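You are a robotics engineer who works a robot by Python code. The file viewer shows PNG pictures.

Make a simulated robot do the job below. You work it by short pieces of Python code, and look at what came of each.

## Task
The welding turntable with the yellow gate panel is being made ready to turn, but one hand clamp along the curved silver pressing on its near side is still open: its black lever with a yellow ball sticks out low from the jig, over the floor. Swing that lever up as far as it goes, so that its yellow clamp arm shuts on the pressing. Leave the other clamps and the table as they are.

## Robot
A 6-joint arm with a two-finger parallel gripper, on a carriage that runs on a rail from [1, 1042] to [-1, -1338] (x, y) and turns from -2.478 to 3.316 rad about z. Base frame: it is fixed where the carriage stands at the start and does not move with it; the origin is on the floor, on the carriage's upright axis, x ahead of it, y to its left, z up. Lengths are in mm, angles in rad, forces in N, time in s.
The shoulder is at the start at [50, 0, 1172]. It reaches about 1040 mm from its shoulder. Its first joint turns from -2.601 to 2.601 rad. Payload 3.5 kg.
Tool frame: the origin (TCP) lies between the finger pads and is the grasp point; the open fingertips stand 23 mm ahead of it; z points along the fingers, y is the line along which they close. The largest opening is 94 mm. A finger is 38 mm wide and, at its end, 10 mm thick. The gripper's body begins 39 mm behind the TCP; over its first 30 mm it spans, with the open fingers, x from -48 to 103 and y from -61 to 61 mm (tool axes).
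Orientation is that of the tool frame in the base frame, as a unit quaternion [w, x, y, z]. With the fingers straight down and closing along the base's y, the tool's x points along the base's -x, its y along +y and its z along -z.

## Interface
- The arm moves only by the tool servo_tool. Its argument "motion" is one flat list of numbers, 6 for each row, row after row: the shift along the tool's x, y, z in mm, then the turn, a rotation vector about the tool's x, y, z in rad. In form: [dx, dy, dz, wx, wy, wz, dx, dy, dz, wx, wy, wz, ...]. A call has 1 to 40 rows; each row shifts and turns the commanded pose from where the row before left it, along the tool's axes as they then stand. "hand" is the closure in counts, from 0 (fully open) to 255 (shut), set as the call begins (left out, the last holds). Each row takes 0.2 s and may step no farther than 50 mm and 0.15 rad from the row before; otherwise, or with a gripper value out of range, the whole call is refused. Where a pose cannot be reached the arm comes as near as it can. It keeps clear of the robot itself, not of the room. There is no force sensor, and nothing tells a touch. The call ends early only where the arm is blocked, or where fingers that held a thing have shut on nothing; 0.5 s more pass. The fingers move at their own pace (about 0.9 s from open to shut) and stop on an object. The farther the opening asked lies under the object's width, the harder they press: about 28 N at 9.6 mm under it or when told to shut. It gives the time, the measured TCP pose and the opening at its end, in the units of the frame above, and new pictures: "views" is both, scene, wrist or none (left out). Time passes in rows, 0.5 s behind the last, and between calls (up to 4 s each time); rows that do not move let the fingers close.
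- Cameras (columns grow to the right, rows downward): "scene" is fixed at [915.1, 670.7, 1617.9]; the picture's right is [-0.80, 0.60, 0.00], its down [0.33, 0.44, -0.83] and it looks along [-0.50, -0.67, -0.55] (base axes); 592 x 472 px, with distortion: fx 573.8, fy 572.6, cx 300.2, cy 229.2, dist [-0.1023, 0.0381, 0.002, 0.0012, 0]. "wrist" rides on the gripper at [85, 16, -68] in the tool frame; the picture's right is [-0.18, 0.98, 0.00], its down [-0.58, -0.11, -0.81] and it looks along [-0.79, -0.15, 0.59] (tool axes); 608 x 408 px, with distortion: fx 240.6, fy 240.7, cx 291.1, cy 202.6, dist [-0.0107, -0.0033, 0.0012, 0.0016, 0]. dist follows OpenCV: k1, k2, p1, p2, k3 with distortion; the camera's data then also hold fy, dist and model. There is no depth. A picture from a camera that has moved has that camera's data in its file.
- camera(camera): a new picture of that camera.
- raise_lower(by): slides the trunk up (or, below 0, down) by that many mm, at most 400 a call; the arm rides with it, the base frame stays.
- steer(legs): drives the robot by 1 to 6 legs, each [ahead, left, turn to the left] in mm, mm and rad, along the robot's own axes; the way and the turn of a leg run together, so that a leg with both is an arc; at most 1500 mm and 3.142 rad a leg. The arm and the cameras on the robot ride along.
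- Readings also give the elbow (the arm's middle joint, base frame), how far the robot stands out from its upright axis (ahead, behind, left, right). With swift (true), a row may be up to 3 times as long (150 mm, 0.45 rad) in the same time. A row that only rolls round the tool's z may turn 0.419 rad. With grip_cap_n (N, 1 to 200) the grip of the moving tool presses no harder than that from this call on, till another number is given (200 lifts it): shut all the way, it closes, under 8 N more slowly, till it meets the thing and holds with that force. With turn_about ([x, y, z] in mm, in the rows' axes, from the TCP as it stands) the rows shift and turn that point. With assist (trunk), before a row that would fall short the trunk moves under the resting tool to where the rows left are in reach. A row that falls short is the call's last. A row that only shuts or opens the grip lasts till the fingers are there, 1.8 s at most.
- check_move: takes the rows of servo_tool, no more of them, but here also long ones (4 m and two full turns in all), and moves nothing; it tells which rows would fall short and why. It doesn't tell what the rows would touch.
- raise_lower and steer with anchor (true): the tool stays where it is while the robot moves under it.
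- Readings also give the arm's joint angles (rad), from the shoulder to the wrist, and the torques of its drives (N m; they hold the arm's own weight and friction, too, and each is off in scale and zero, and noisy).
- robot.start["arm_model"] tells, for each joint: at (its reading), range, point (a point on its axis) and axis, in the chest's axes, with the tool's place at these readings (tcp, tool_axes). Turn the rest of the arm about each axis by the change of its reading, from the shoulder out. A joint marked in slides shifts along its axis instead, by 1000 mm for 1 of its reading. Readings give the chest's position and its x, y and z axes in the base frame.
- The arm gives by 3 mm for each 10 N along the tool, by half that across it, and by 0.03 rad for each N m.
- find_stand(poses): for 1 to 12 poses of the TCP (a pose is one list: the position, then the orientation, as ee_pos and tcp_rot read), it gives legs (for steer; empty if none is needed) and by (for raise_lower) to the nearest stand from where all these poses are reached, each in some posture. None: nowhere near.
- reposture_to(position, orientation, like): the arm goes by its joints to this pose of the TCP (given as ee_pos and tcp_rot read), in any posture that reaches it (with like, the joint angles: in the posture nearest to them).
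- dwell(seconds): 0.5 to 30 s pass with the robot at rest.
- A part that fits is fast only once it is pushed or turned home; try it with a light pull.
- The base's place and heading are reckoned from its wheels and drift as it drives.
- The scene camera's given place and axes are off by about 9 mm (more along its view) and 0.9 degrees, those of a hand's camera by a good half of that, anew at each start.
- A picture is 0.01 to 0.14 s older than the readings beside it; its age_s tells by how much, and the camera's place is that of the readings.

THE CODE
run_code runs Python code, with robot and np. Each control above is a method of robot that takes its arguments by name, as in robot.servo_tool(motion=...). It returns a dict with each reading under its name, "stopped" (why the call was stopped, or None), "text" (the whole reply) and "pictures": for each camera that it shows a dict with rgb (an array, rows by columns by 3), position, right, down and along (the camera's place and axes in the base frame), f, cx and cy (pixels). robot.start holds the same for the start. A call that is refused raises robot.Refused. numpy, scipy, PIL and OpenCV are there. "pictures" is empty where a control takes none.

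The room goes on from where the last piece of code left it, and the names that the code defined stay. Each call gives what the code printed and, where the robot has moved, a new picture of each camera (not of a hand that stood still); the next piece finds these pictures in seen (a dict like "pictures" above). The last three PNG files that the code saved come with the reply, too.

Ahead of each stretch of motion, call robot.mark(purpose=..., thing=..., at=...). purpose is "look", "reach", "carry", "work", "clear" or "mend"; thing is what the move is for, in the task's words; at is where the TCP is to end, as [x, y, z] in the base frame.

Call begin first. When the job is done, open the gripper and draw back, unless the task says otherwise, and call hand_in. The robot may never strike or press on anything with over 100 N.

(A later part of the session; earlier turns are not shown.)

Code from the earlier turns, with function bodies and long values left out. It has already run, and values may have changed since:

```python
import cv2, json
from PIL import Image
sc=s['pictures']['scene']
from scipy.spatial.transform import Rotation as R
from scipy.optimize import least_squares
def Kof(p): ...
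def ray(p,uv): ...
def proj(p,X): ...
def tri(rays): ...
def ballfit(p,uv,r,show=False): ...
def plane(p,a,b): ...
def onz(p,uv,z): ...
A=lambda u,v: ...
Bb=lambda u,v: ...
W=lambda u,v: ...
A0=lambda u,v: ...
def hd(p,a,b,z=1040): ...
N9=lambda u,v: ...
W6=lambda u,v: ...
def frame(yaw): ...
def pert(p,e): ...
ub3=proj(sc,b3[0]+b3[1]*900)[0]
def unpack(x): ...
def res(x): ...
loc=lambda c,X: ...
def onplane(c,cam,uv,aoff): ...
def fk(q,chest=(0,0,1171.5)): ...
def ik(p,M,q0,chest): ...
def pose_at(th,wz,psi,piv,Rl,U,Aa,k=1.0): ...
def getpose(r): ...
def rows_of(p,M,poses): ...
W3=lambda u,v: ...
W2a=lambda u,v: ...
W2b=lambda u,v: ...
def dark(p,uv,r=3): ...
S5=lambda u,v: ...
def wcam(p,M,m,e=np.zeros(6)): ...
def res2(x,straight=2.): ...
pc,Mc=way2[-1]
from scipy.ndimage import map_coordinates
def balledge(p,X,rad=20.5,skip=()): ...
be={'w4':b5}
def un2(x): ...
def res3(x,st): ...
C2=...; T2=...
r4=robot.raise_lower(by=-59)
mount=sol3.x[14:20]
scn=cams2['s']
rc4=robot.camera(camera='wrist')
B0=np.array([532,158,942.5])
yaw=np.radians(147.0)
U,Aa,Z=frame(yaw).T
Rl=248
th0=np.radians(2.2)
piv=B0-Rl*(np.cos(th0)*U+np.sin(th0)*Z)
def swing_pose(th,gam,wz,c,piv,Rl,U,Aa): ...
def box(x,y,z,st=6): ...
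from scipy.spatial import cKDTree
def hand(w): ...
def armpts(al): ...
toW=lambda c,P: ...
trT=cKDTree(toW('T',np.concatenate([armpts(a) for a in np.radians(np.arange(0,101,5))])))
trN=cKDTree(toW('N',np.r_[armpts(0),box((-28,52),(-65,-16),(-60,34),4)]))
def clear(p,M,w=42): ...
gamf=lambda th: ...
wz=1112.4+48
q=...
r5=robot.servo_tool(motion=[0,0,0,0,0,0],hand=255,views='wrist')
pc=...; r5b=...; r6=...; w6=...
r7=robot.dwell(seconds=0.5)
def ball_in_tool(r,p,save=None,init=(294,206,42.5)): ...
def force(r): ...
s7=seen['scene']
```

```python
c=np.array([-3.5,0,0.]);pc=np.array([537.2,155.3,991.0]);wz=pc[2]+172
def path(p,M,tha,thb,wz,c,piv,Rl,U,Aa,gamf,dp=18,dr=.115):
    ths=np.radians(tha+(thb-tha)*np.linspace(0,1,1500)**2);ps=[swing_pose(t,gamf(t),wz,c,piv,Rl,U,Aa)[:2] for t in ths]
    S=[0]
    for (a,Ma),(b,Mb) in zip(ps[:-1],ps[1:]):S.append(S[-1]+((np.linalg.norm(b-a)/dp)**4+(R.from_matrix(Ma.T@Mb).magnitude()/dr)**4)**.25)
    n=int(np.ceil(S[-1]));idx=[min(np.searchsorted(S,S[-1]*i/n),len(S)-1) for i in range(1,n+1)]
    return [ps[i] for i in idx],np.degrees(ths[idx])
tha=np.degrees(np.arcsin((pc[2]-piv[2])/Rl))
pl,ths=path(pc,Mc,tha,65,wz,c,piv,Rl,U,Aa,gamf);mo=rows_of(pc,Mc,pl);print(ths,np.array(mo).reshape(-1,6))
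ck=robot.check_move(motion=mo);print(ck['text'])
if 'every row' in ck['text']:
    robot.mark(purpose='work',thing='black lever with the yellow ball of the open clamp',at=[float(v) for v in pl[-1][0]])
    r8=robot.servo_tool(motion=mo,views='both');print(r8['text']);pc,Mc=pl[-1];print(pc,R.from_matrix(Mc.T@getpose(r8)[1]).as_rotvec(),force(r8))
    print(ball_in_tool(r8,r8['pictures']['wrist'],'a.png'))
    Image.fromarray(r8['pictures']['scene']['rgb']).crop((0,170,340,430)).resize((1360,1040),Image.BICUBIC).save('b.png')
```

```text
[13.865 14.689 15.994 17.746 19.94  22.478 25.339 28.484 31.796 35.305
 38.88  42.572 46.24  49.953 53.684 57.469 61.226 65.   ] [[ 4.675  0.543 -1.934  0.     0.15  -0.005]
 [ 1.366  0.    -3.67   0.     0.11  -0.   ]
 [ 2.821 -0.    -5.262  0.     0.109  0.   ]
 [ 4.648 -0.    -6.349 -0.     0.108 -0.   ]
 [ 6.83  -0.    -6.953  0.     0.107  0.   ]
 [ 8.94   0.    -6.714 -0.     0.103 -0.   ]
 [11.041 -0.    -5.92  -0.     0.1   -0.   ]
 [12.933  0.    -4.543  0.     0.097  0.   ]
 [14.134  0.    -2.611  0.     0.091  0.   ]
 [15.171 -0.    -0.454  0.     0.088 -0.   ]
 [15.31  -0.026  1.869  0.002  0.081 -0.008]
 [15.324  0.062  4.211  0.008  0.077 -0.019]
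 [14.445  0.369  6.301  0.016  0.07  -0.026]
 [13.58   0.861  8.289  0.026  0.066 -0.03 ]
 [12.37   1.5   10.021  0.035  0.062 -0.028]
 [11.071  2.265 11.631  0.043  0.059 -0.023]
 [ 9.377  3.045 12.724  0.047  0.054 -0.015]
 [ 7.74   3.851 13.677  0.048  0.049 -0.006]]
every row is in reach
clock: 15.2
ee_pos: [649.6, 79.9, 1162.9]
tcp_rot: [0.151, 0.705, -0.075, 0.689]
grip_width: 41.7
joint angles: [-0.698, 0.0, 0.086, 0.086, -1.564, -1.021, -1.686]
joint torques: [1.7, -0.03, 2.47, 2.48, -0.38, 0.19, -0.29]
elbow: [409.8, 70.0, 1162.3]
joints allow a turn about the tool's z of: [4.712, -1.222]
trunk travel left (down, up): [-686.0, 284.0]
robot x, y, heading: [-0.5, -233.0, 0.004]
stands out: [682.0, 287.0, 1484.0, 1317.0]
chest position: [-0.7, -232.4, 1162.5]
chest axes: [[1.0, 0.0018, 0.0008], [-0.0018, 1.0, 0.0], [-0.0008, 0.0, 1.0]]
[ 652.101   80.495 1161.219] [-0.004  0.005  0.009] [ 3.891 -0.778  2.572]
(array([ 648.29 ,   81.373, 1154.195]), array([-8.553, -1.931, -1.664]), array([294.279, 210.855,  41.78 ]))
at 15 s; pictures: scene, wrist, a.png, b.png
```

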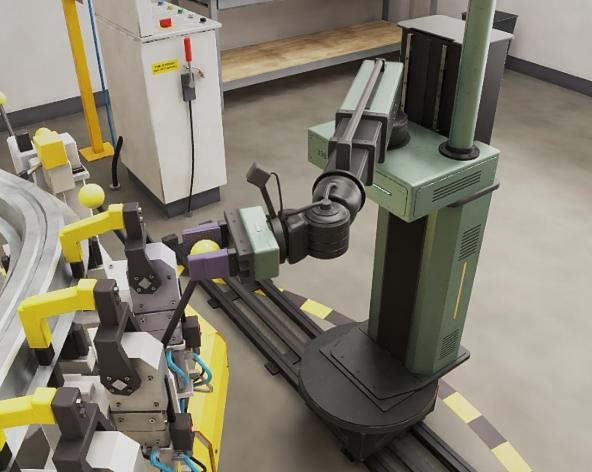

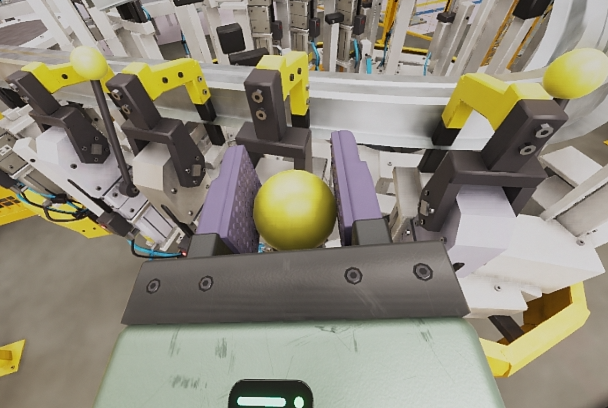

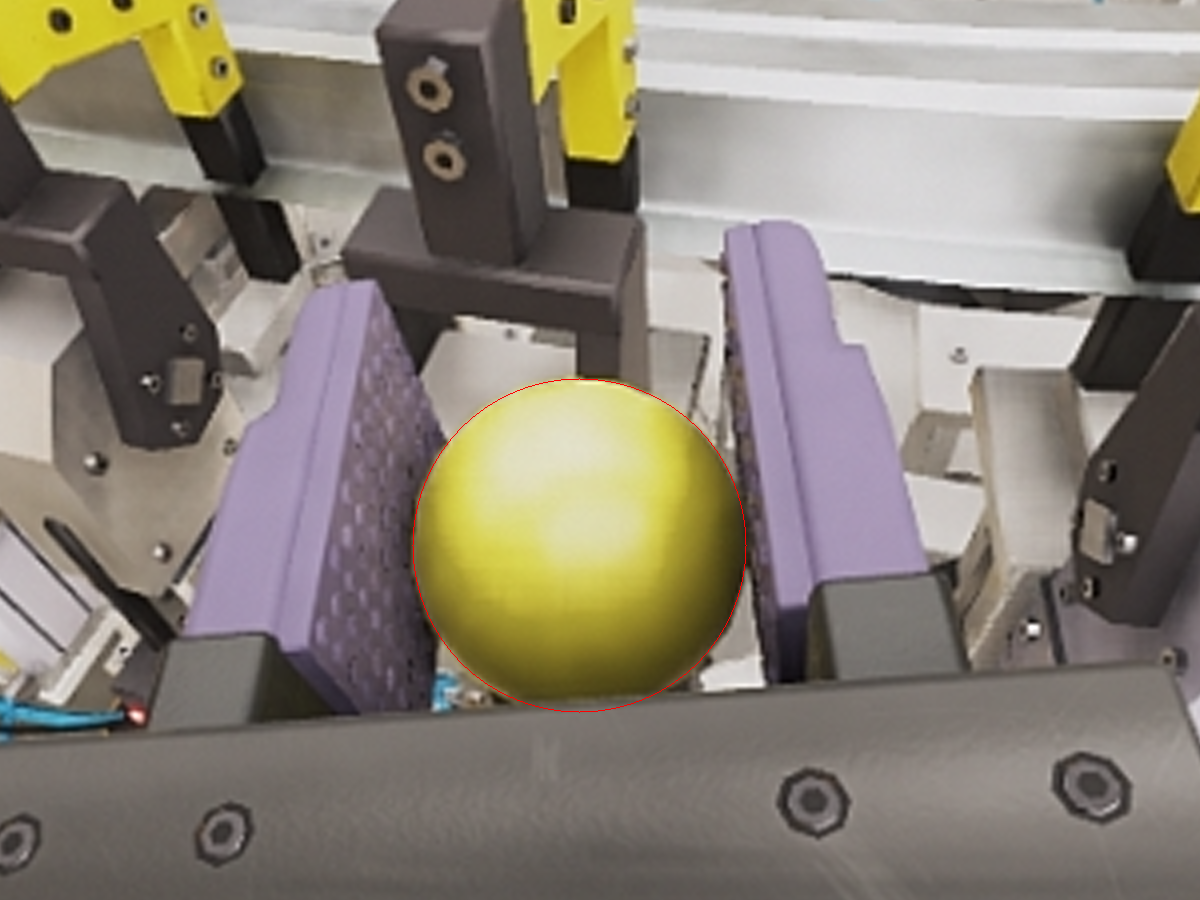

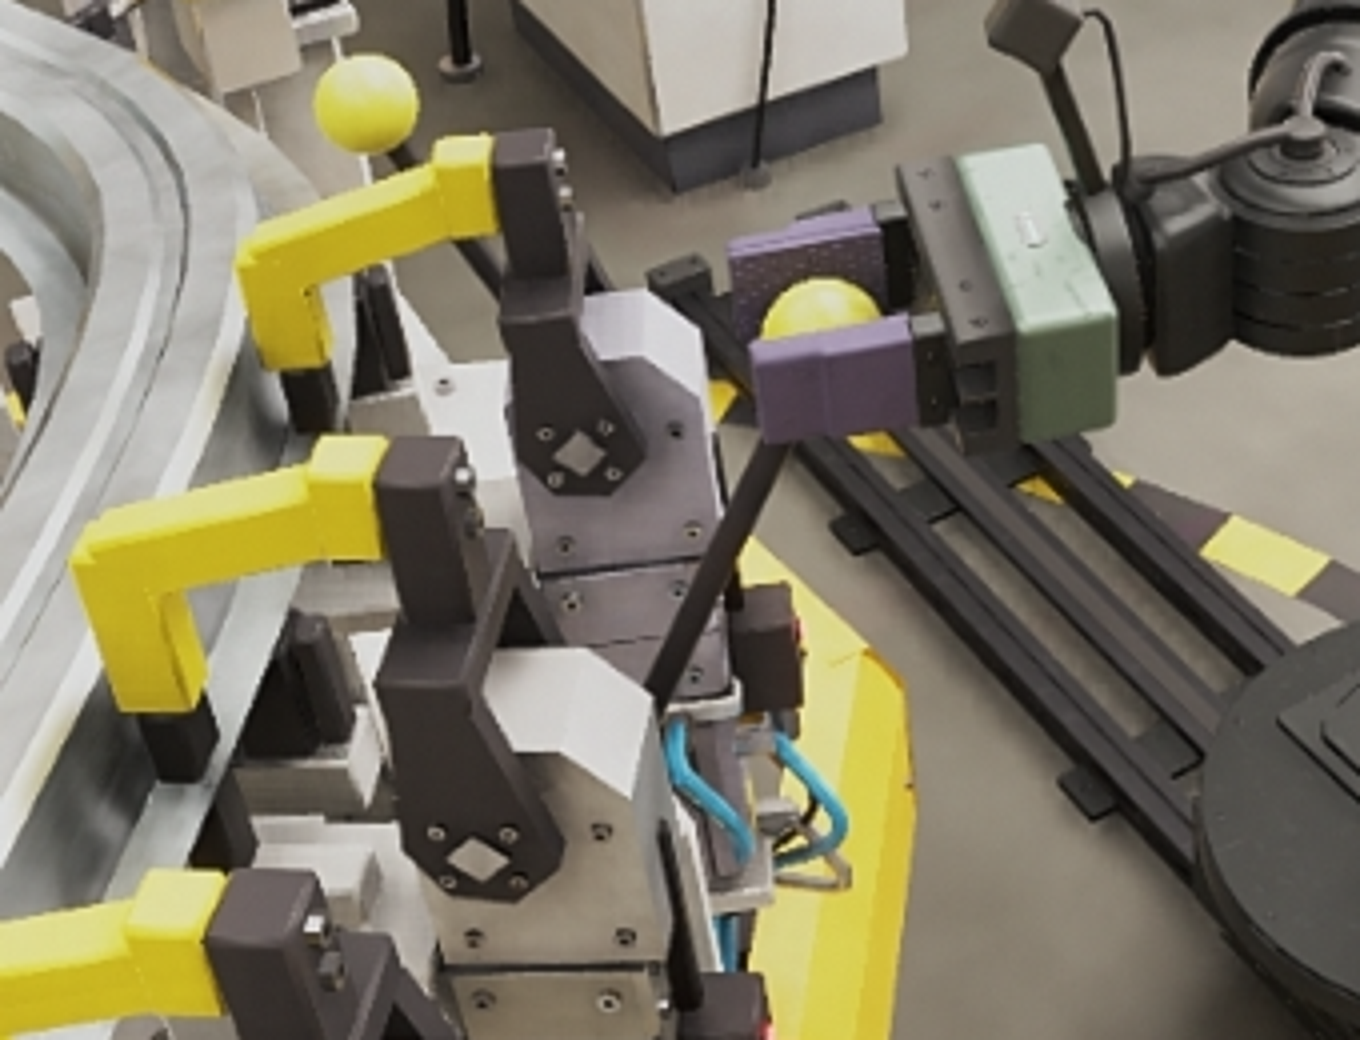

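```python
P8,M8=getpose(r8);w8=wcam(r8['pictures']['wrist'],M8,mount)
S4=lambda u,v:(u/4-.5,170+v/4-.5);W8=lambda u,v:((600+u)/4-.5,(300+v)/4-.5)
Fm=np.array([U,Aa,Z]);L=lambda X:Fm@(X-piv)
def inpl(uv,a=0):
    o,d=ray(scn,uv);o=L(o);d=Fm@d;return o+d*(a-o[1])/d[1]
print('ball wrist',L(P8+M8@[-7.5,0,-2]),'ball scene',inpl(S4(823,340)),'start',inpl(be['s'][3]),L(B0))
a,b=inpl(S4(657,690)),inpl(S4(775,450));a0_,b0_=inpl(A0(920,873)),inpl(be['s'][3])
a1_,b1_=inpl((60+590/5-.5,250+588/5-.5)),inpl((60+1110/5-.5,250+472/5-.5))
def isect(a,b,c,d):
    t=np.linalg.solve(np.array([(b-a)[[0,2]],-(d-c)[[0,2]]]).T,(c-a)[[0,2]]);return a+t[0]*(b-a)
print(np.degrees(np.arctan2((b-a)[2],(b-a)[0])),isect(a,b,a0_,b0_),isect(a,b,a1_,b1_))
for nm,su,wu in[('bolt1',S4(464,477),W8(430,88)),('bolt2',S4(473,517),W8(443,160)),('post far-out top',S4(461,437),W8(470,48)),('post near-out top',S4(437,487),W8(378,32)),('yoke far-out',S4(512,532),W8(617,297)),('yoke near-out',S4(468,685),W8(343,255))]:
    X,e=tri([ray(scn,su),ray(w8,wu)]);print(nm,X,L(X),frame(C2['T'][3]).T@(X-C2['T'][:3]),round(e[0],1))
X,e=tri([ray(scn,ub3),ray(w8,(576,73))]);print('nb ball',X,e,frame(C2['N'][3]).T@(X-C2['N'][:3]))
trT=cKDTree(toW('T',np.concatenate([armpts(a) for a in np.radians([0,4,8,12])])))
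for g in(22,27):
  gf=lambda th:np.radians(np.interp(np.degrees(th),[65,88],[16.3,g]))
  for th in [70,80,85,90,95,100,105,112,120,128]:
    p,M,ph=swing_pose(np.radians(th),gf(np.radians(th)),1162.5,np.array([-7.5,0,-2.]),piv,Rl-2,U,Aa);print(g,th,p.round(),round(ph),clear(p,M))
```

```text
ball wrist [108.419  -2.758 222.476] ball scene [108.579   0.    223.87 ] start [247.744   0.      9.619] [247.817   0.      9.52 ]
63.52894289133022 [-2.388  0.    -3.368] [-3.05   0.    -4.697]
bolt1 [ 772.319   71.862 1148.584] [ -0.645  58.646 215.604] [ 12.51  -40.373 131.923] 1.1
bolt2 [ 772.293   71.973 1131.778] [ -0.563  58.725 198.798] [ 12.591 -40.294 115.117] 1.4
post far-out top [ 768.32    62.891 1157.035] [ -2.178  48.944 224.055] [ 10.989 -50.076 140.374] 1.1
post near-out top [ 783.376   79.431 1155.982] [ -5.797  71.016 223.003] [  7.343 -28.01  139.321] 0.0
yoke far-out [ 753.696   39.408 1094.161] [ -2.702  21.285 161.181] [ 10.497 -77.737  77.5  ] 0.1
yoke near-out [ 794.302  101.351 1095.382] [ -3.021  95.35  162.402] [10.09  -3.672 78.721] 1.2
nb ball [ 713.004 -211.514 1132.128] [np.float64(0.7977223404606707), np.float64(0.7977223404605857)] [ -75.706 -105.549  115.094]
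22 70 [ 671.   69. 1172.] -3 {'fing': (46, 118), 'body': (107, 118), 'motor': (98, 135), 'cam': (131, 165), 'wrist': (156, 157)}
22 80 [ 705.   46. 1183.] -7 {'fing': (22, 110), 'body': (68, 90), 'motor': (64, 108), 'cam': (105, 139), 'wrist': (116, 113)}
22 85 [ 723.   35. 1186.] -8 {'fing': (22, 103), 'body': (49, 81), 'motor': (51, 100), 'cam': (95, 125), 'wrist': (96, 92)}
22 90 [ 741.   23. 1187.] -8 {'fing': (21, 99), 'body': (31, 73), 'motor': (40, 92), 'cam': (87, 113), 'wrist': (78, 74)}
22 95 [ 759.   11. 1186.] -8 {'fing': (21, 96), 'body': (15, 64), 'motor': (36, 85), 'cam': (83, 104), 'wrist': (61, 60)}
22 100 [ 777.   -1. 1183.] -7 {'fing': (21, 92), 'body': (9, 56), 'motor': (34, 79), 'cam': (79, 94), 'wrist': (46, 50)}
22 105 [ 794.  -13. 1178.] -5 {'fing': (22, 88), 'body': (5, 51), 'motor': (28, 76), 'cam': (76, 85), 'wrist': (35, 44)}
22 112 [ 819.  -29. 1169.] -2 {'fing': (18, 89), 'body': (3, 44), 'motor': (25, 73), 'cam': (74, 77), 'wrist': (24, 36)}
22 120 [ 845.  -46. 1153.] 3 {'fing': (8, 90), 'body': (2, 39), 'motor': (24, 71), 'cam': (73, 71), 'wrist': (18, 28)}
22 128 [ 870.  -62. 1134.] 10 {'fing': (11, 85), 'body': (2, 48), 'motor': (29, 76), 'cam': (68, 68), 'wrist': (15, 21)}
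27 70 [ 671.   69. 1172.] -3 {'fing': (46, 118), 'body': (107, 117), 'motor': (98, 134), 'cam': (132, 164), 'wrist': (156, 156)}
27 80 [ 705.   47. 1183.] -7 {'fing': (23, 109), 'body': (70, 88), 'motor': (65, 106), 'cam': (106, 136), 'wrist': (116, 107)}
27 85 [ 723.   35. 1186.] -8 {'fing': (22, 101), 'body': (52, 78), 'motor': (52, 96), 'cam': (97, 121), 'wrist': (98, 84)}
27 90 [ 741.   23. 1187.] -8 {'fing': (21, 97), 'body': (35, 68), 'motor': (43, 87), 'cam': (90, 108), 'wrist': (80, 65)}
27 95 [ 759.   11. 1186.] -8 {'fing': (21, 94), 'body': (19, 59), 'motor': (37, 78), 'cam': (86, 97), 'wrist': (64, 52)}
27 100 [ 777.   -1. 1183.] -7 {'fing': (21, 90), 'body': (13, 50), 'motor': (35, 73), 'cam': (82, 86), 'wrist': (50, 43)}
27 105 [ 794.  -13. 1178.] -5 {'fing': (23, 87), 'body': (9, 46), 'motor': (30, 71), 'cam': (80, 76), 'wrist': (39, 35)}
27 112 [ 819.  -29. 1169.] -2 {'fing': (19, 89), 'body': (7, 39), 'motor': (27, 68), 'cam': (78, 69), 'wrist': (28, 26)}
27 120 [ 845.  -46. 1153.] 3 {'fing': (8, 88), 'body': (7, 36), 'motor': (28, 66), 'cam': (77, 64), 'wrist': (22, 17)}
27 128 [ 870.  -62. 1134.] 10 {'fing': (11, 82), 'body': (6, 42), 'motor': (34, 73), 'cam': (72, 61), 'wrist': (19, 9)}
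at 15 s; pictures: none, as the robot has not moved
```

```python
TL=lambda X:M8.T@(X-P8)
for nm,su,wu in[('rail far front',S4(897,166),(443,240.5)),('rail near front',S4(955,346),(143,260.5)),('rail near back',S4(1012,338),(121,324)),('rail far back',S4(948,156),(469,314)),('tip near in',S4(752,342),(244,145)),('tip far in',S4(729,255),(331,133))]:
    X,e=tri([ray(scn,su),ray(w8,wu)]);print(nm,TL(X),round(e[0],1))
def tpl(cam,uv,ax,val):
    o,d=ray(cam,uv);o=TL(o);d=M8.T@d;return o+d*(val-o[ax])/d[ax]
for uv in[(1015,335),(1115,318),(1115,425),(1022,442),(962,452)]:print('near face',tpl(scn,S4(*uv),1,-50))
for uv in[(110,360),(94,406),(484,355),(500,406)]:print('green edge',tpl(w8,uv,0,22))
for uv in[(1130,378),(1170,375),(1225,340),(1300,355),(1300,125),(1225,230)]:print('wrist outline',tpl(scn,S4(*uv),1,0))
sc8=r8['pictures']['scene'];im=cv2.resize(sc8['rgb'],None,fx=6,fy=6,interpolation=cv2.INTER_CUBIC)
for zz in(-45,45):
  for t in np.arange(0,6.28,.2):
    u=(proj(scn,P8+M8@[0,0,-172]+[42*np.cos(t),42*np.sin(t),zz])[0]+.5)*6;cv2.circle(im,tuple(int(v) for v in u),2,(255,0,0),-1)
for t in np.arange(0,6.28,.2):
    u=(proj(scn,P8+M8@[38*np.cos(t),38*np.sin(t),-100])[0]+.5)*6;cv2.circle(im,tuple(int(v) for v in u),2,(0,255,255),-1)
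    u=(proj(scn,P8+M8@[0,0,-172]-100*np.array([np.cos(.698),np.sin(.698),0])+48*(np.cos(t)*Z+np.sin(t)*np.array([-np.sin(.698),np.cos(.698),0])))[0]+.5)*6;cv2.circle(im,tuple(int(v) for v in u),2,(0,255,0),-1)
Image.fromarray(im[800:1800,1050:2400]).save('a.png')
```

```text
rail far front [ 23.564  46.437 -38.613] 0.3
rail near front [ 23.986 -49.483 -37.867] 0.2
rail near back [ 23.029 -49.673 -56.966] 0.9
rail far back [ 24.398  45.665 -57.368] 1.1
tip near in [ 17.226 -22.817  23.347] 0.0
tip far in [17.383 20.792 23.78 ] 0.9
near face [ 24.528 -50.    -57.022]
near face [ 23.898 -50.    -89.97 ]
near face [-24.223 -50.    -90.088]
near face [-23.662 -50.    -58.122]
near face [-22.87  -50.    -37.837]
green edge [ 22.    -50.153 -66.94 ]
green edge [ 22.    -50.119 -77.157]
green edge [ 22.     45.895 -66.505]
green edge [ 22.     45.261 -75.451]
wrist outline [ -53.013    0.    -109.731]
wrist outline [ -55.341    0.    -124.819]
wrist outline [ -43.16    0.   -145.33]
wrist outline [ -57.882    0.    -174.871]
wrist outline [  49.596    0.    -168.705]
wrist outline [   8.939    0.    -143.506]
at 15 s; pictures: a.png
```

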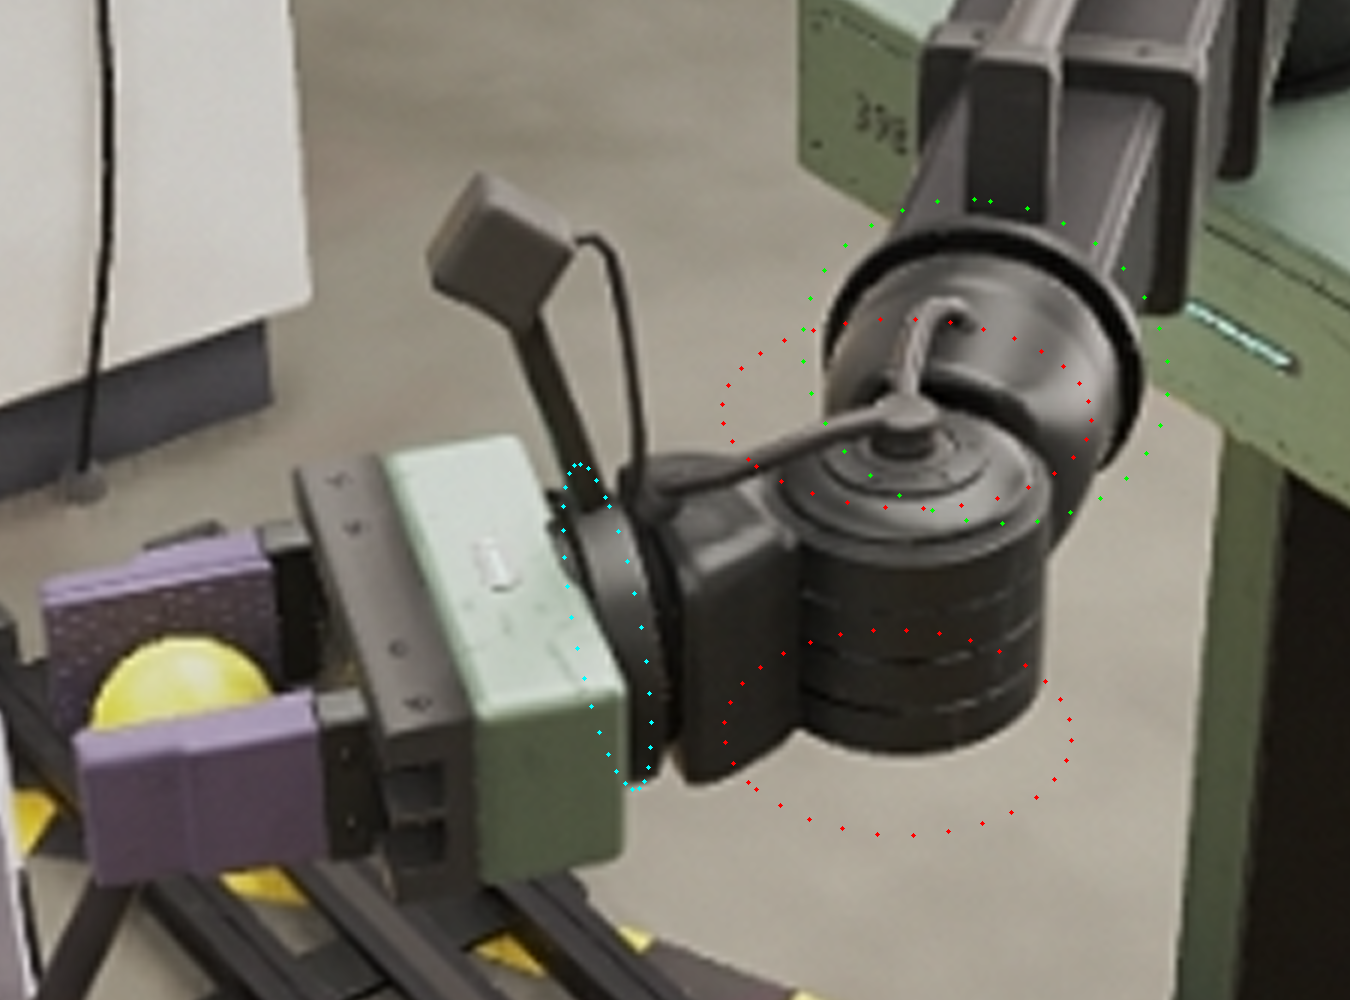

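```python
def hand(w): return {'fing':np.r_[box((-19,19),(w/2,w/2+14),(-39,23),3),box((-19,19),(-w/2-14,-w/2),(-39,23),3)],'body':box((-25,25),(-50,50),(-91,-38),4),'motor':box((-48,-25),(-22,22),(-90,-39)),'cam':box((20,118),(-5,38),(-105,-52)),'wrist':box((-39,39),(-39,39),(-207,-91),8)}
def armpts(al):
    yoke=box((-22,14),(-80,0),(-20,82),4);post=box((-20,14),(-52,-28),(80,142),3);yl=box((-135,-20),(-52,-28),(-25,0),3);yl[:,2]+=142+np.minimum(yl[:,0]+40,0)*.3
    P=np.r_[yoke,post,yl];return np.c_[P[:,0]*np.cos(al)+P[:,2]*np.sin(al),P[:,1],-P[:,0]*np.sin(al)+P[:,2]*np.cos(al)]
trT=cKDTree(toW('T',np.concatenate([armpts(a) for a in np.radians([0,-3])])));trN=cKDTree(toW('N',np.r_[armpts(0),box((-28,52),(-65,-16),(-60,34),4)]))
c=np.array([-7.5,0,-2.]);bn=P8+M8@c
U,Aa,Z=frame(np.radians(146.3)).T;Rl=250.;tha=63.6
piv2=bn-Rl*(np.cos(np.radians(tha))*U+np.sin(np.radians(tha))*Z);print(piv2,piv)
Ps=bn-Mc@c;wz=(Ps+Mc@[0,0,-172])[2]
gf=lambda th:np.radians(16.3+10.7*np.sin(np.clip((np.degrees(th)-tha)/28,0,1)*np.pi/2))
pl,ths=path(Ps,Mc,tha,103,wz,c,piv2,Rl,U,Aa,gf,dp=14);mo=rows_of(Ps,Mc,pl);print(np.array(mo).reshape(-1,6))
for t,(p,M) in list(zip(ths,pl))[4::2]:print(round(t),clear(p,M))
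for t in(112,118):print(t,clear(*swing_pose(np.radians(t),gf(np.radians(t)),wz,c,piv2,Rl,U,Aa)[:2]))
ck=robot.check_move(motion=mo);print(ck['text'])
if 'every row' in ck['text'] and min(min(min(v) for v in clear(p,M).values()) for p,M in pl)>=10:
    robot.mark(purpose='work',thing='black lever with the yellow ball of the open clamp',at=[float(v) for v in pl[-1][0]])
    r9=robot.servo_tool(motion=mo,views='both');print(r9['text']);pc,Mc=pl[-1];print(pc,R.from_matrix(Mc.T@getpose(r9)[1]).as_rotvec(),force(r9))
    print(ball_in_tool(r9,r9['pictures']['wrist'],'a.png',init=(295,213,42)))
    Image.fromarray(r9['pictures']['scene']['rgb']).crop((0,150,300,420)).resize((1200,1080),Image.BICUBIC).save('b.png')
```

```text
[739.886  18.089 931.528] [739.837  23.029 932.98 ]
[[ 5.384  3.819 11.358  0.021  0.036 -0.005]
 [ 4.273  4.138 11.719  0.035  0.034  0.007]
 [ 3.188  4.539 11.859  0.033  0.029  0.011]
 [ 2.204  4.966 12.043  0.029  0.024  0.016]
 [ 1.273  5.346 12.118  0.025  0.02   0.019]
 [ 0.41   5.562 11.88   0.019  0.014  0.022]
 [-0.354  5.882 11.965  0.013  0.01   0.024]
 [-1.027  5.962 11.664  0.007  0.005  0.024]
 [-1.65   6.122 11.658  0.001  0.001  0.024]
 [-2.202  6.155 11.542 -0.004 -0.003  0.024]
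 [-2.722  6.181 11.51  -0.005 -0.007  0.023]
 [-3.115  6.061 11.203 -0.006 -0.011  0.023]
 [-3.539  6.104 11.193 -0.007 -0.015  0.023]]
79 {'fing': (36, 112), 'body': (95, 100), 'motor': (88, 110), 'cam': (122, 131), 'wrist': (139, 123)}
85 {'fing': (18, 102), 'body': (72, 87), 'motor': (68, 97), 'cam': (106, 112), 'wrist': (117, 98)}
91 {'fing': (17, 95), 'body': (49, 76), 'motor': (51, 86), 'cam': (93, 98), 'wrist': (95, 78)}
97 {'fing': (17, 91), 'body': (27, 64), 'motor': (41, 75), 'cam': (84, 84), 'wrist': (75, 64)}
103 {'fing': (17, 86), 'body': (20, 56), 'motor': (38, 68), 'cam': (82, 71), 'wrist': (58, 53)}
112 {'fing': (17, 84), 'body': (19, 47), 'motor': (33, 64), 'cam': (79, 62), 'wrist': (42, 39)}
118 {'fing': (14, 80), 'body': (19, 46), 'motor': (33, 62), 'cam': (79, 57), 'wrist': (39, 31)}
every row is in reach
clock: 16.8
ee_pos: [686.7, 59.8, 1182.2]
tcp_rot: [0.096, 0.668, -0.024, 0.738]
grip_width: 41.5
joint angles: [-0.595, 0.0, 0.082, 0.084, -1.728, -0.766, -1.55]
joint torques: [5.74, -0.06, 0.31, 0.17, -2.95, -1.44, -0.07]
elbow: [435.8, 29.1, 1165.5]
joints allow a turn about the tool's z of: [4.538, -1.396]
trunk travel left (down, up): [-688.0, 282.0]
robot x, y, heading: [-0.5, -232.7, 0.006]
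stands out: [718.0, 287.0, 1484.0, 1317.0]
chest position: [1.2, -230.2, 1164.8]
chest axes: [[1.0, 0.0027, -0.0007], [-0.0027, 1.0, -0.0014], [0.0007, 0.0014, 1.0]]
stopped in row 6: the arm was blocked; the commanded pose is now the measured one
[ 787.76   -14.043 1182.749] [-0.027  0.002 -0.199] [ 4.878 -6.773 26.277]
(array([ 689.237,   60.556, 1173.485]), array([-8.772, -1.991,  1.432]), array([295.58 , 208.701,  40.83 ]))
at 17 s; pictures: scene, wrist, a.png, b.png
```

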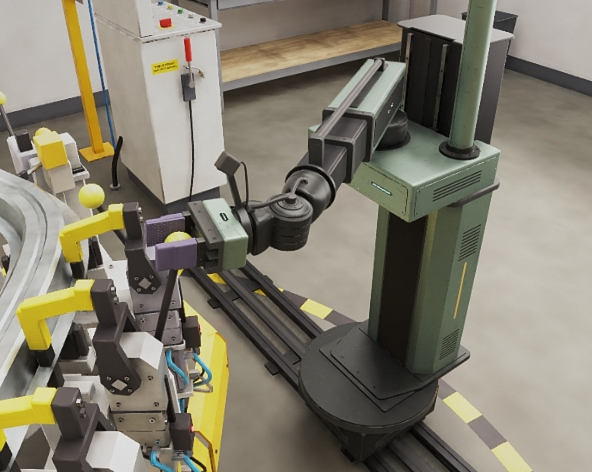

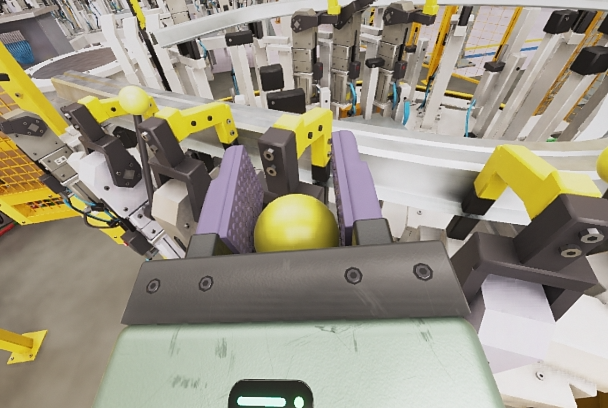

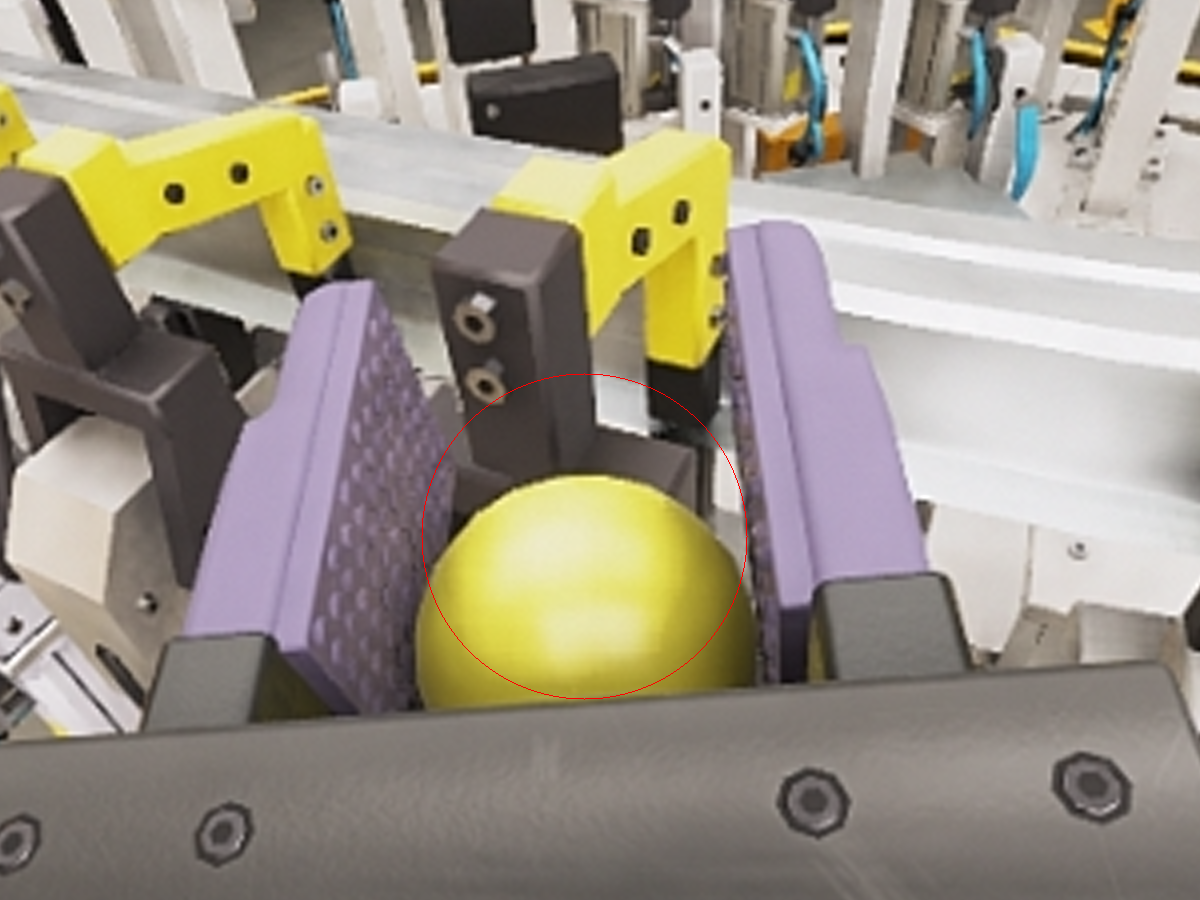

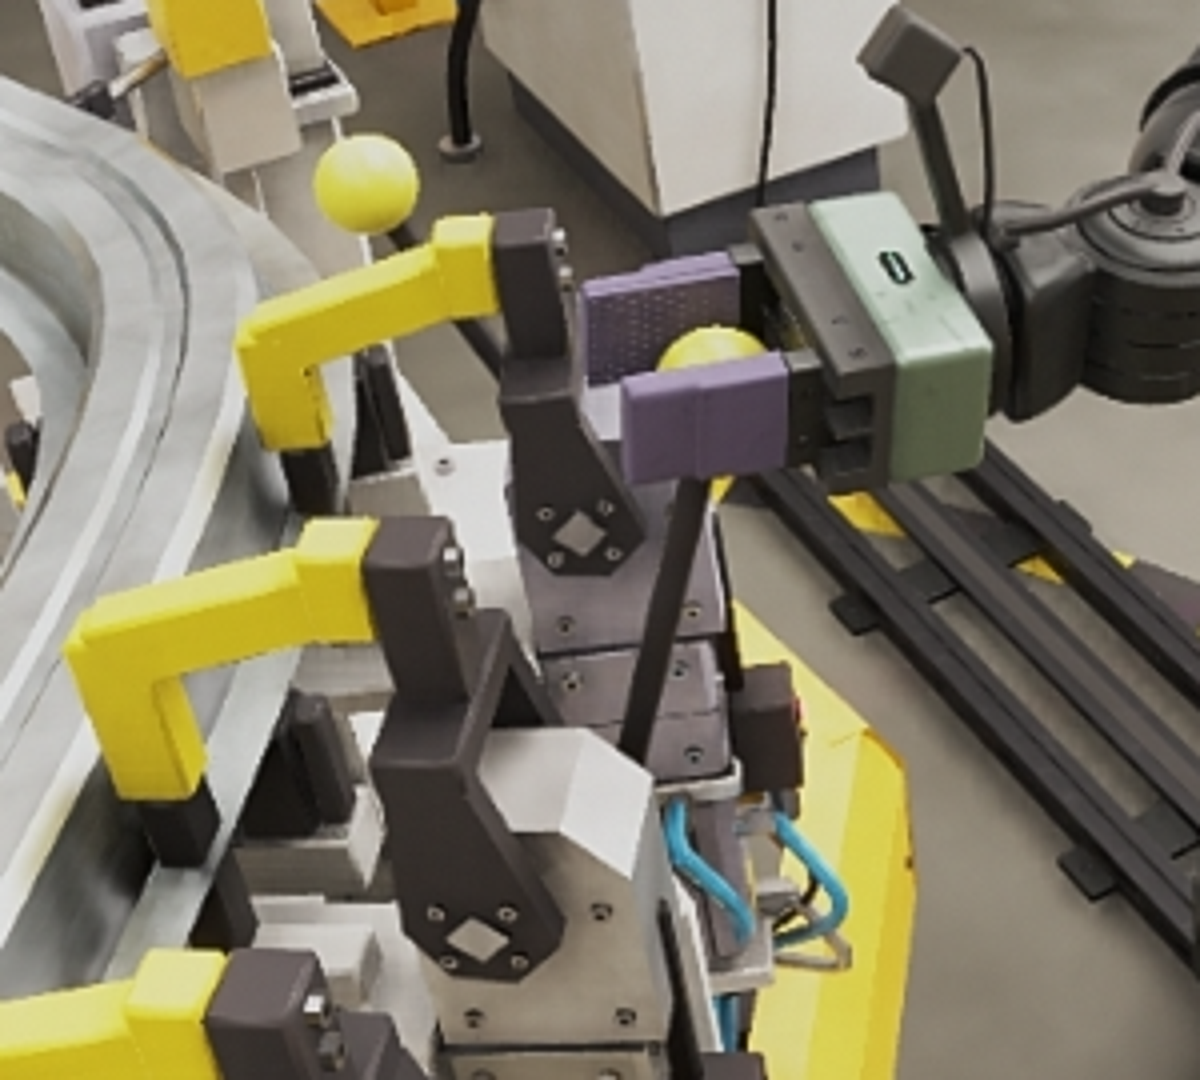

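```python
P9,M9=getpose(r9);w9=wcam(r9['pictures']['wrist'],M9,mount)
X9,c9,x9=ball_in_tool(r9,r9['pictures']['wrist'],None,init=(296.5,236.5,43));print(X9,c9,x9)
Fm=np.array([U,Aa,Z]);piv=piv2;d=L(X9);print(d,np.degrees(np.arctan2(d[2],d[0])))
S9=lambda u,v:(u/4-.5,150+v/4-.5)
a,b=inpl(S9(633,750)),inpl(S9(695,485));print('rod',np.degrees(np.arctan2((b-a)[2],(b-a)[0])),inpl(S9(716,388)))
# clamp arm angle from the yellow elbow's near corner and the yellow end's near corner
FT=frame(C2['T'][3])
def tl(uv,a):
    o,d=ray(scn,uv);o=FT.T@(o-C2['T'][:3]);d=FT.T@d;X=o+d*(a-o[1])/d[1];return X.round(1),round(np.degrees(np.arctan2(X[2],X[0])),1),round(np.hypot(X[0],X[2]),1)
S7=lambda u,v:(60+u/5-.5,250+v/5-.5)
for nm,u1,u2 in[('2',A(697,283),A(1168,663)),('14',S7(262,297),S7(762,420)),('64',S4(192,712),S4(385,559)),('74',S9(191,798),S9(374,639))]:print(nm,tl(u1,-29),tl(u2,-29))
# other hand clamp on the left
bb=[]
for q,uv,Ld in((w8,(89,63),380),(w9,(133,100),370)):
    o,d=ray(q,uv);bb.append((o,d))
Xb,e=tri(bb);print('left ball',Xb,e)
Image.fromarray(r8['pictures']['wrist']['rgb']).crop((0,30,240,250)).resize((1200,1100),Image.BICUBIC).save('a.png')
Image.fromarray(r9['pictures']['wrist']['rgb']).crop((30,60,270,280)).resize((1200,1100),Image.BICUBIC).save('b.png')
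im=np.concatenate([r['pictures']['scene']['rgb'][240:400,10:100] for r in(r8,r9)],1);Image.fromarray(im).resize((1440,1280),Image.BICUBIC).save('c.png')
```

```text
[ 676.132   62.861 1168.565] [-12.214  -2.43  -12.324] [295.975 235.356  42.286]
[ 77.881   1.874 237.038] 71.81149131220204
rod 72.53300344173012 [ 76.364   0.    237.47 ]
2 (array([ 63. , -29. ,  88.3]), np.float64(54.5), np.float64(108.4)) (array([142.2, -29. , -17.9]), np.float64(-7.2), np.float64(143.3))
14 (array([  5.4, -29. , 109.3]), np.float64(87.2), np.float64(109.4)) (array([129.1, -29. ,  61.5]), np.float64(25.5), np.float64(143.0))
64 (array([-95.1, -29. ,  43.4]), np.float64(155.5), np.float64(104.5)) (array([-15.4, -29. , 109.4]), np.float64(98.0), np.float64(110.5))
74 (array([-96.2, -29. ,  40.6]), np.float64(157.1), np.float64(104.4)) (array([-18.9, -29. , 109.5]), np.float64(99.8), np.float64(111.2))
left ball [ 979.557  254.482 1133.039] [np.float64(1.2288194348236676), np.float64(1.2288194348240002)]
at 17 s; pictures: a.png, b.png, c.png
```

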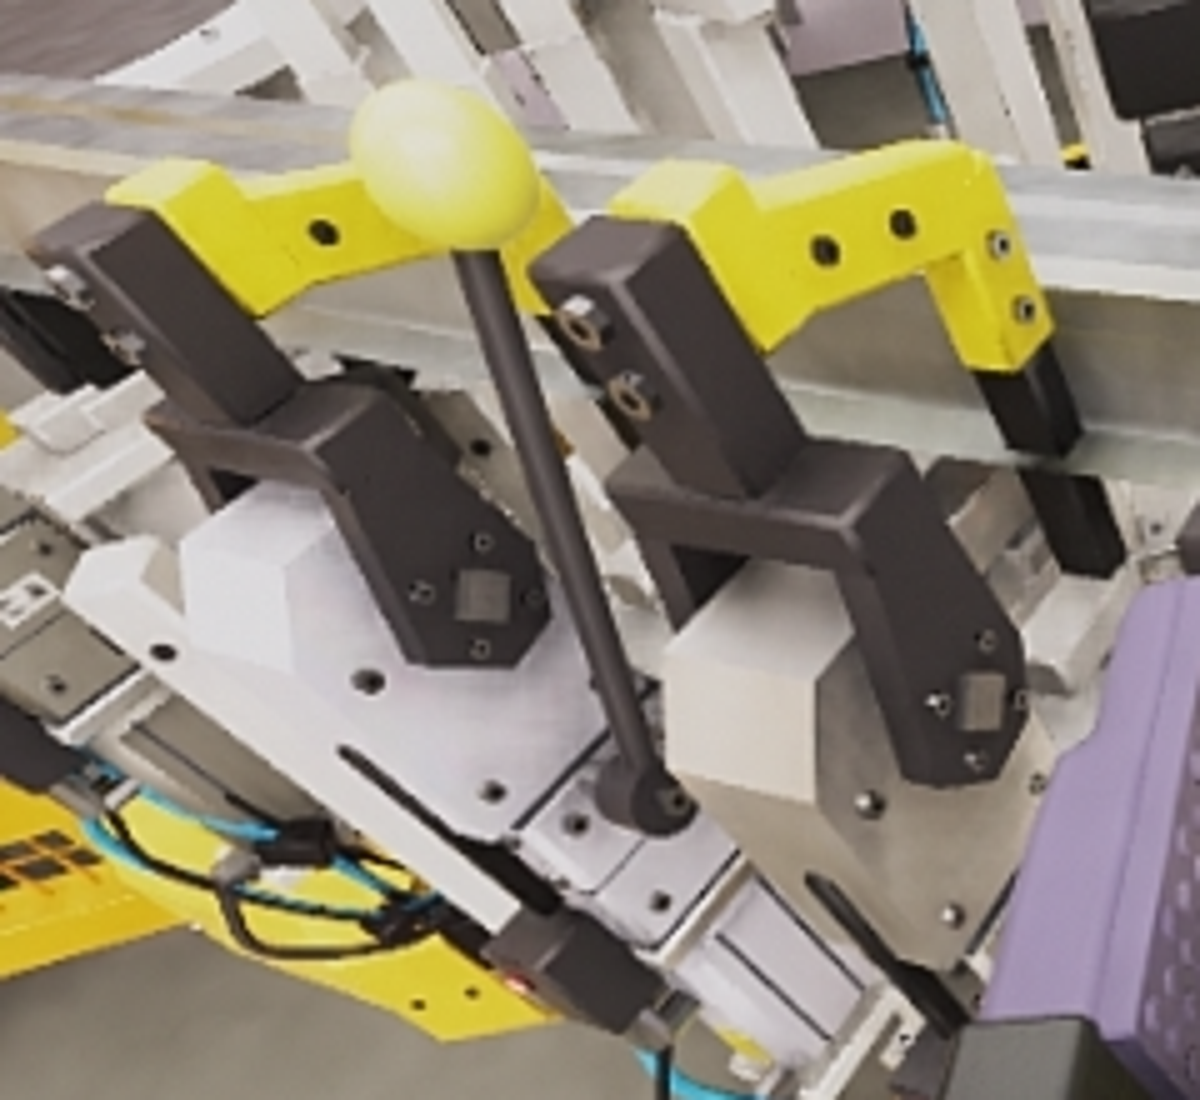

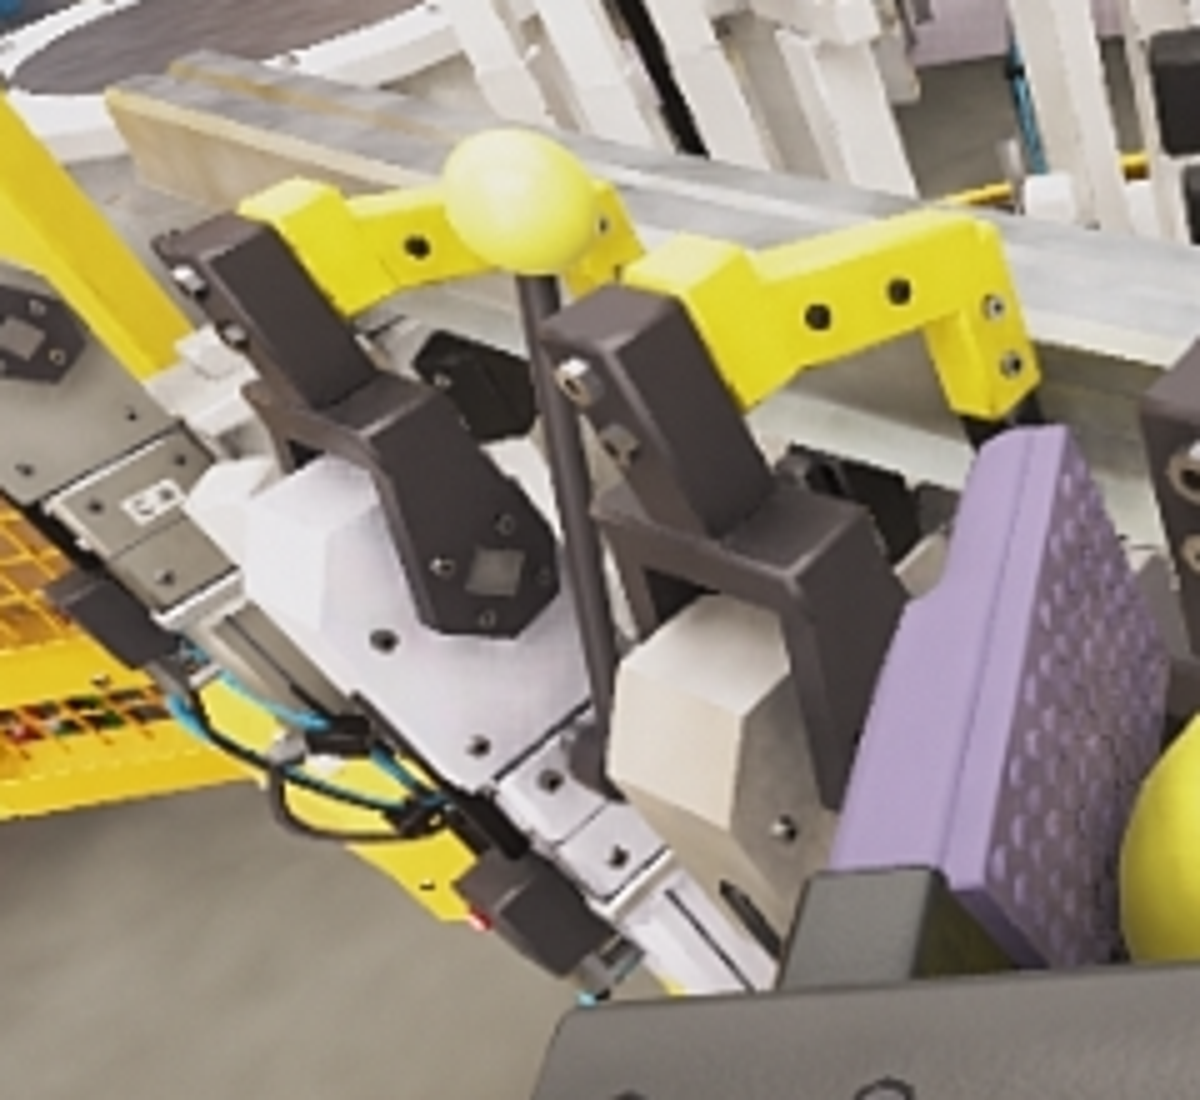

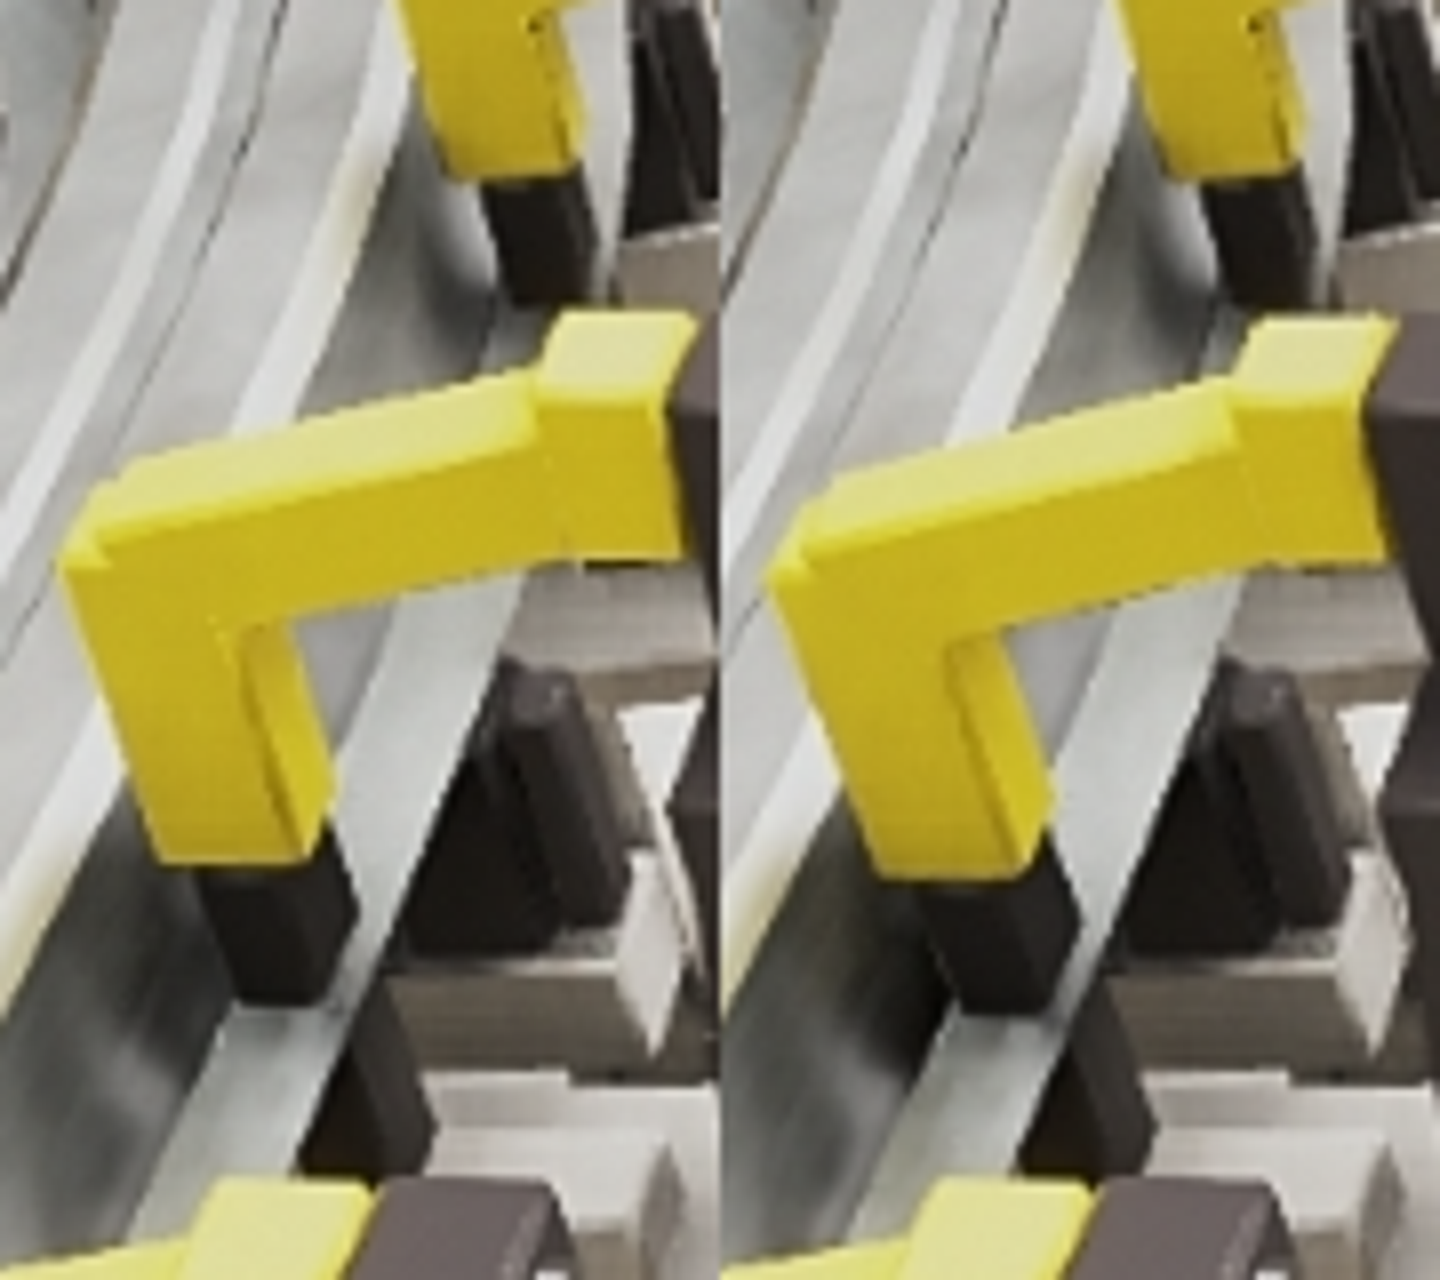

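```python
ims=[sc['rgb'],r8['pictures']['scene']['rgb'],r9['pictures']['scene']['rgb'],robot.camera(camera='scene')['pictures']['scene']['rgb']]
top=np.concatenate([i[410:450,170:205] for i in ims],1);bot=np.concatenate([i[310:350,178:213] for i in ims],1)
Image.fromarray(np.concatenate([top,bot],0)).resize((1400,800),Image.NEAREST).save('a.png')
for i in ims:
    for P in(i[422:436,186:196],i[322:336,195:203]):
        P=P.reshape(-1,3).astype(int);print(P[np.argsort(P[:,1]-P[:,0])[:3]].tolist(),end=' | ')
    print()
FN=frame(C2['N'][3])
def nl(uv,a):
    o,d=ray(scn,uv);o=FN.T@(o-C2['N'][:3]);d=FN.T@d;X=o+d*(a-o[1])/d[1];return X.round(1)
print(nl(S9(497,311),-29),nl(Bb(630,851),-1),tl(S9(374,765),-1),nl(Bb(718,843),-1),tl(S9(460,765),-1))
```

```text
[[135, 66, 57], [131, 64, 57], [130, 68, 56]] | [[195, 170, 27], [197, 173, 26], [198, 174, 28]] | 
[[176, 101, 95], [172, 100, 95], [147, 77, 69]] | [[132, 85, 70], [109, 63, 50], [81, 39, 23]] | 
[[177, 102, 95], [148, 78, 69], [171, 101, 94]] | [[132, 86, 69], [106, 62, 48], [132, 90, 63]] | 
[[176, 102, 94], [172, 101, 94], [146, 77, 67]] | [[131, 85, 69], [105, 60, 48], [133, 91, 64]] | 
[-19.4 -29.   94. ] [-18.9  -1.   69.5] (array([-18. ,  -1. ,  81.3]), np.float64(102.5), np.float64(83.3)) [ 8.6 -1.  69. ] (array([ 9.3, -1. , 80.4]), np.float64(83.4), np.float64(80.9))
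at 17 s; pictures: a.png
```

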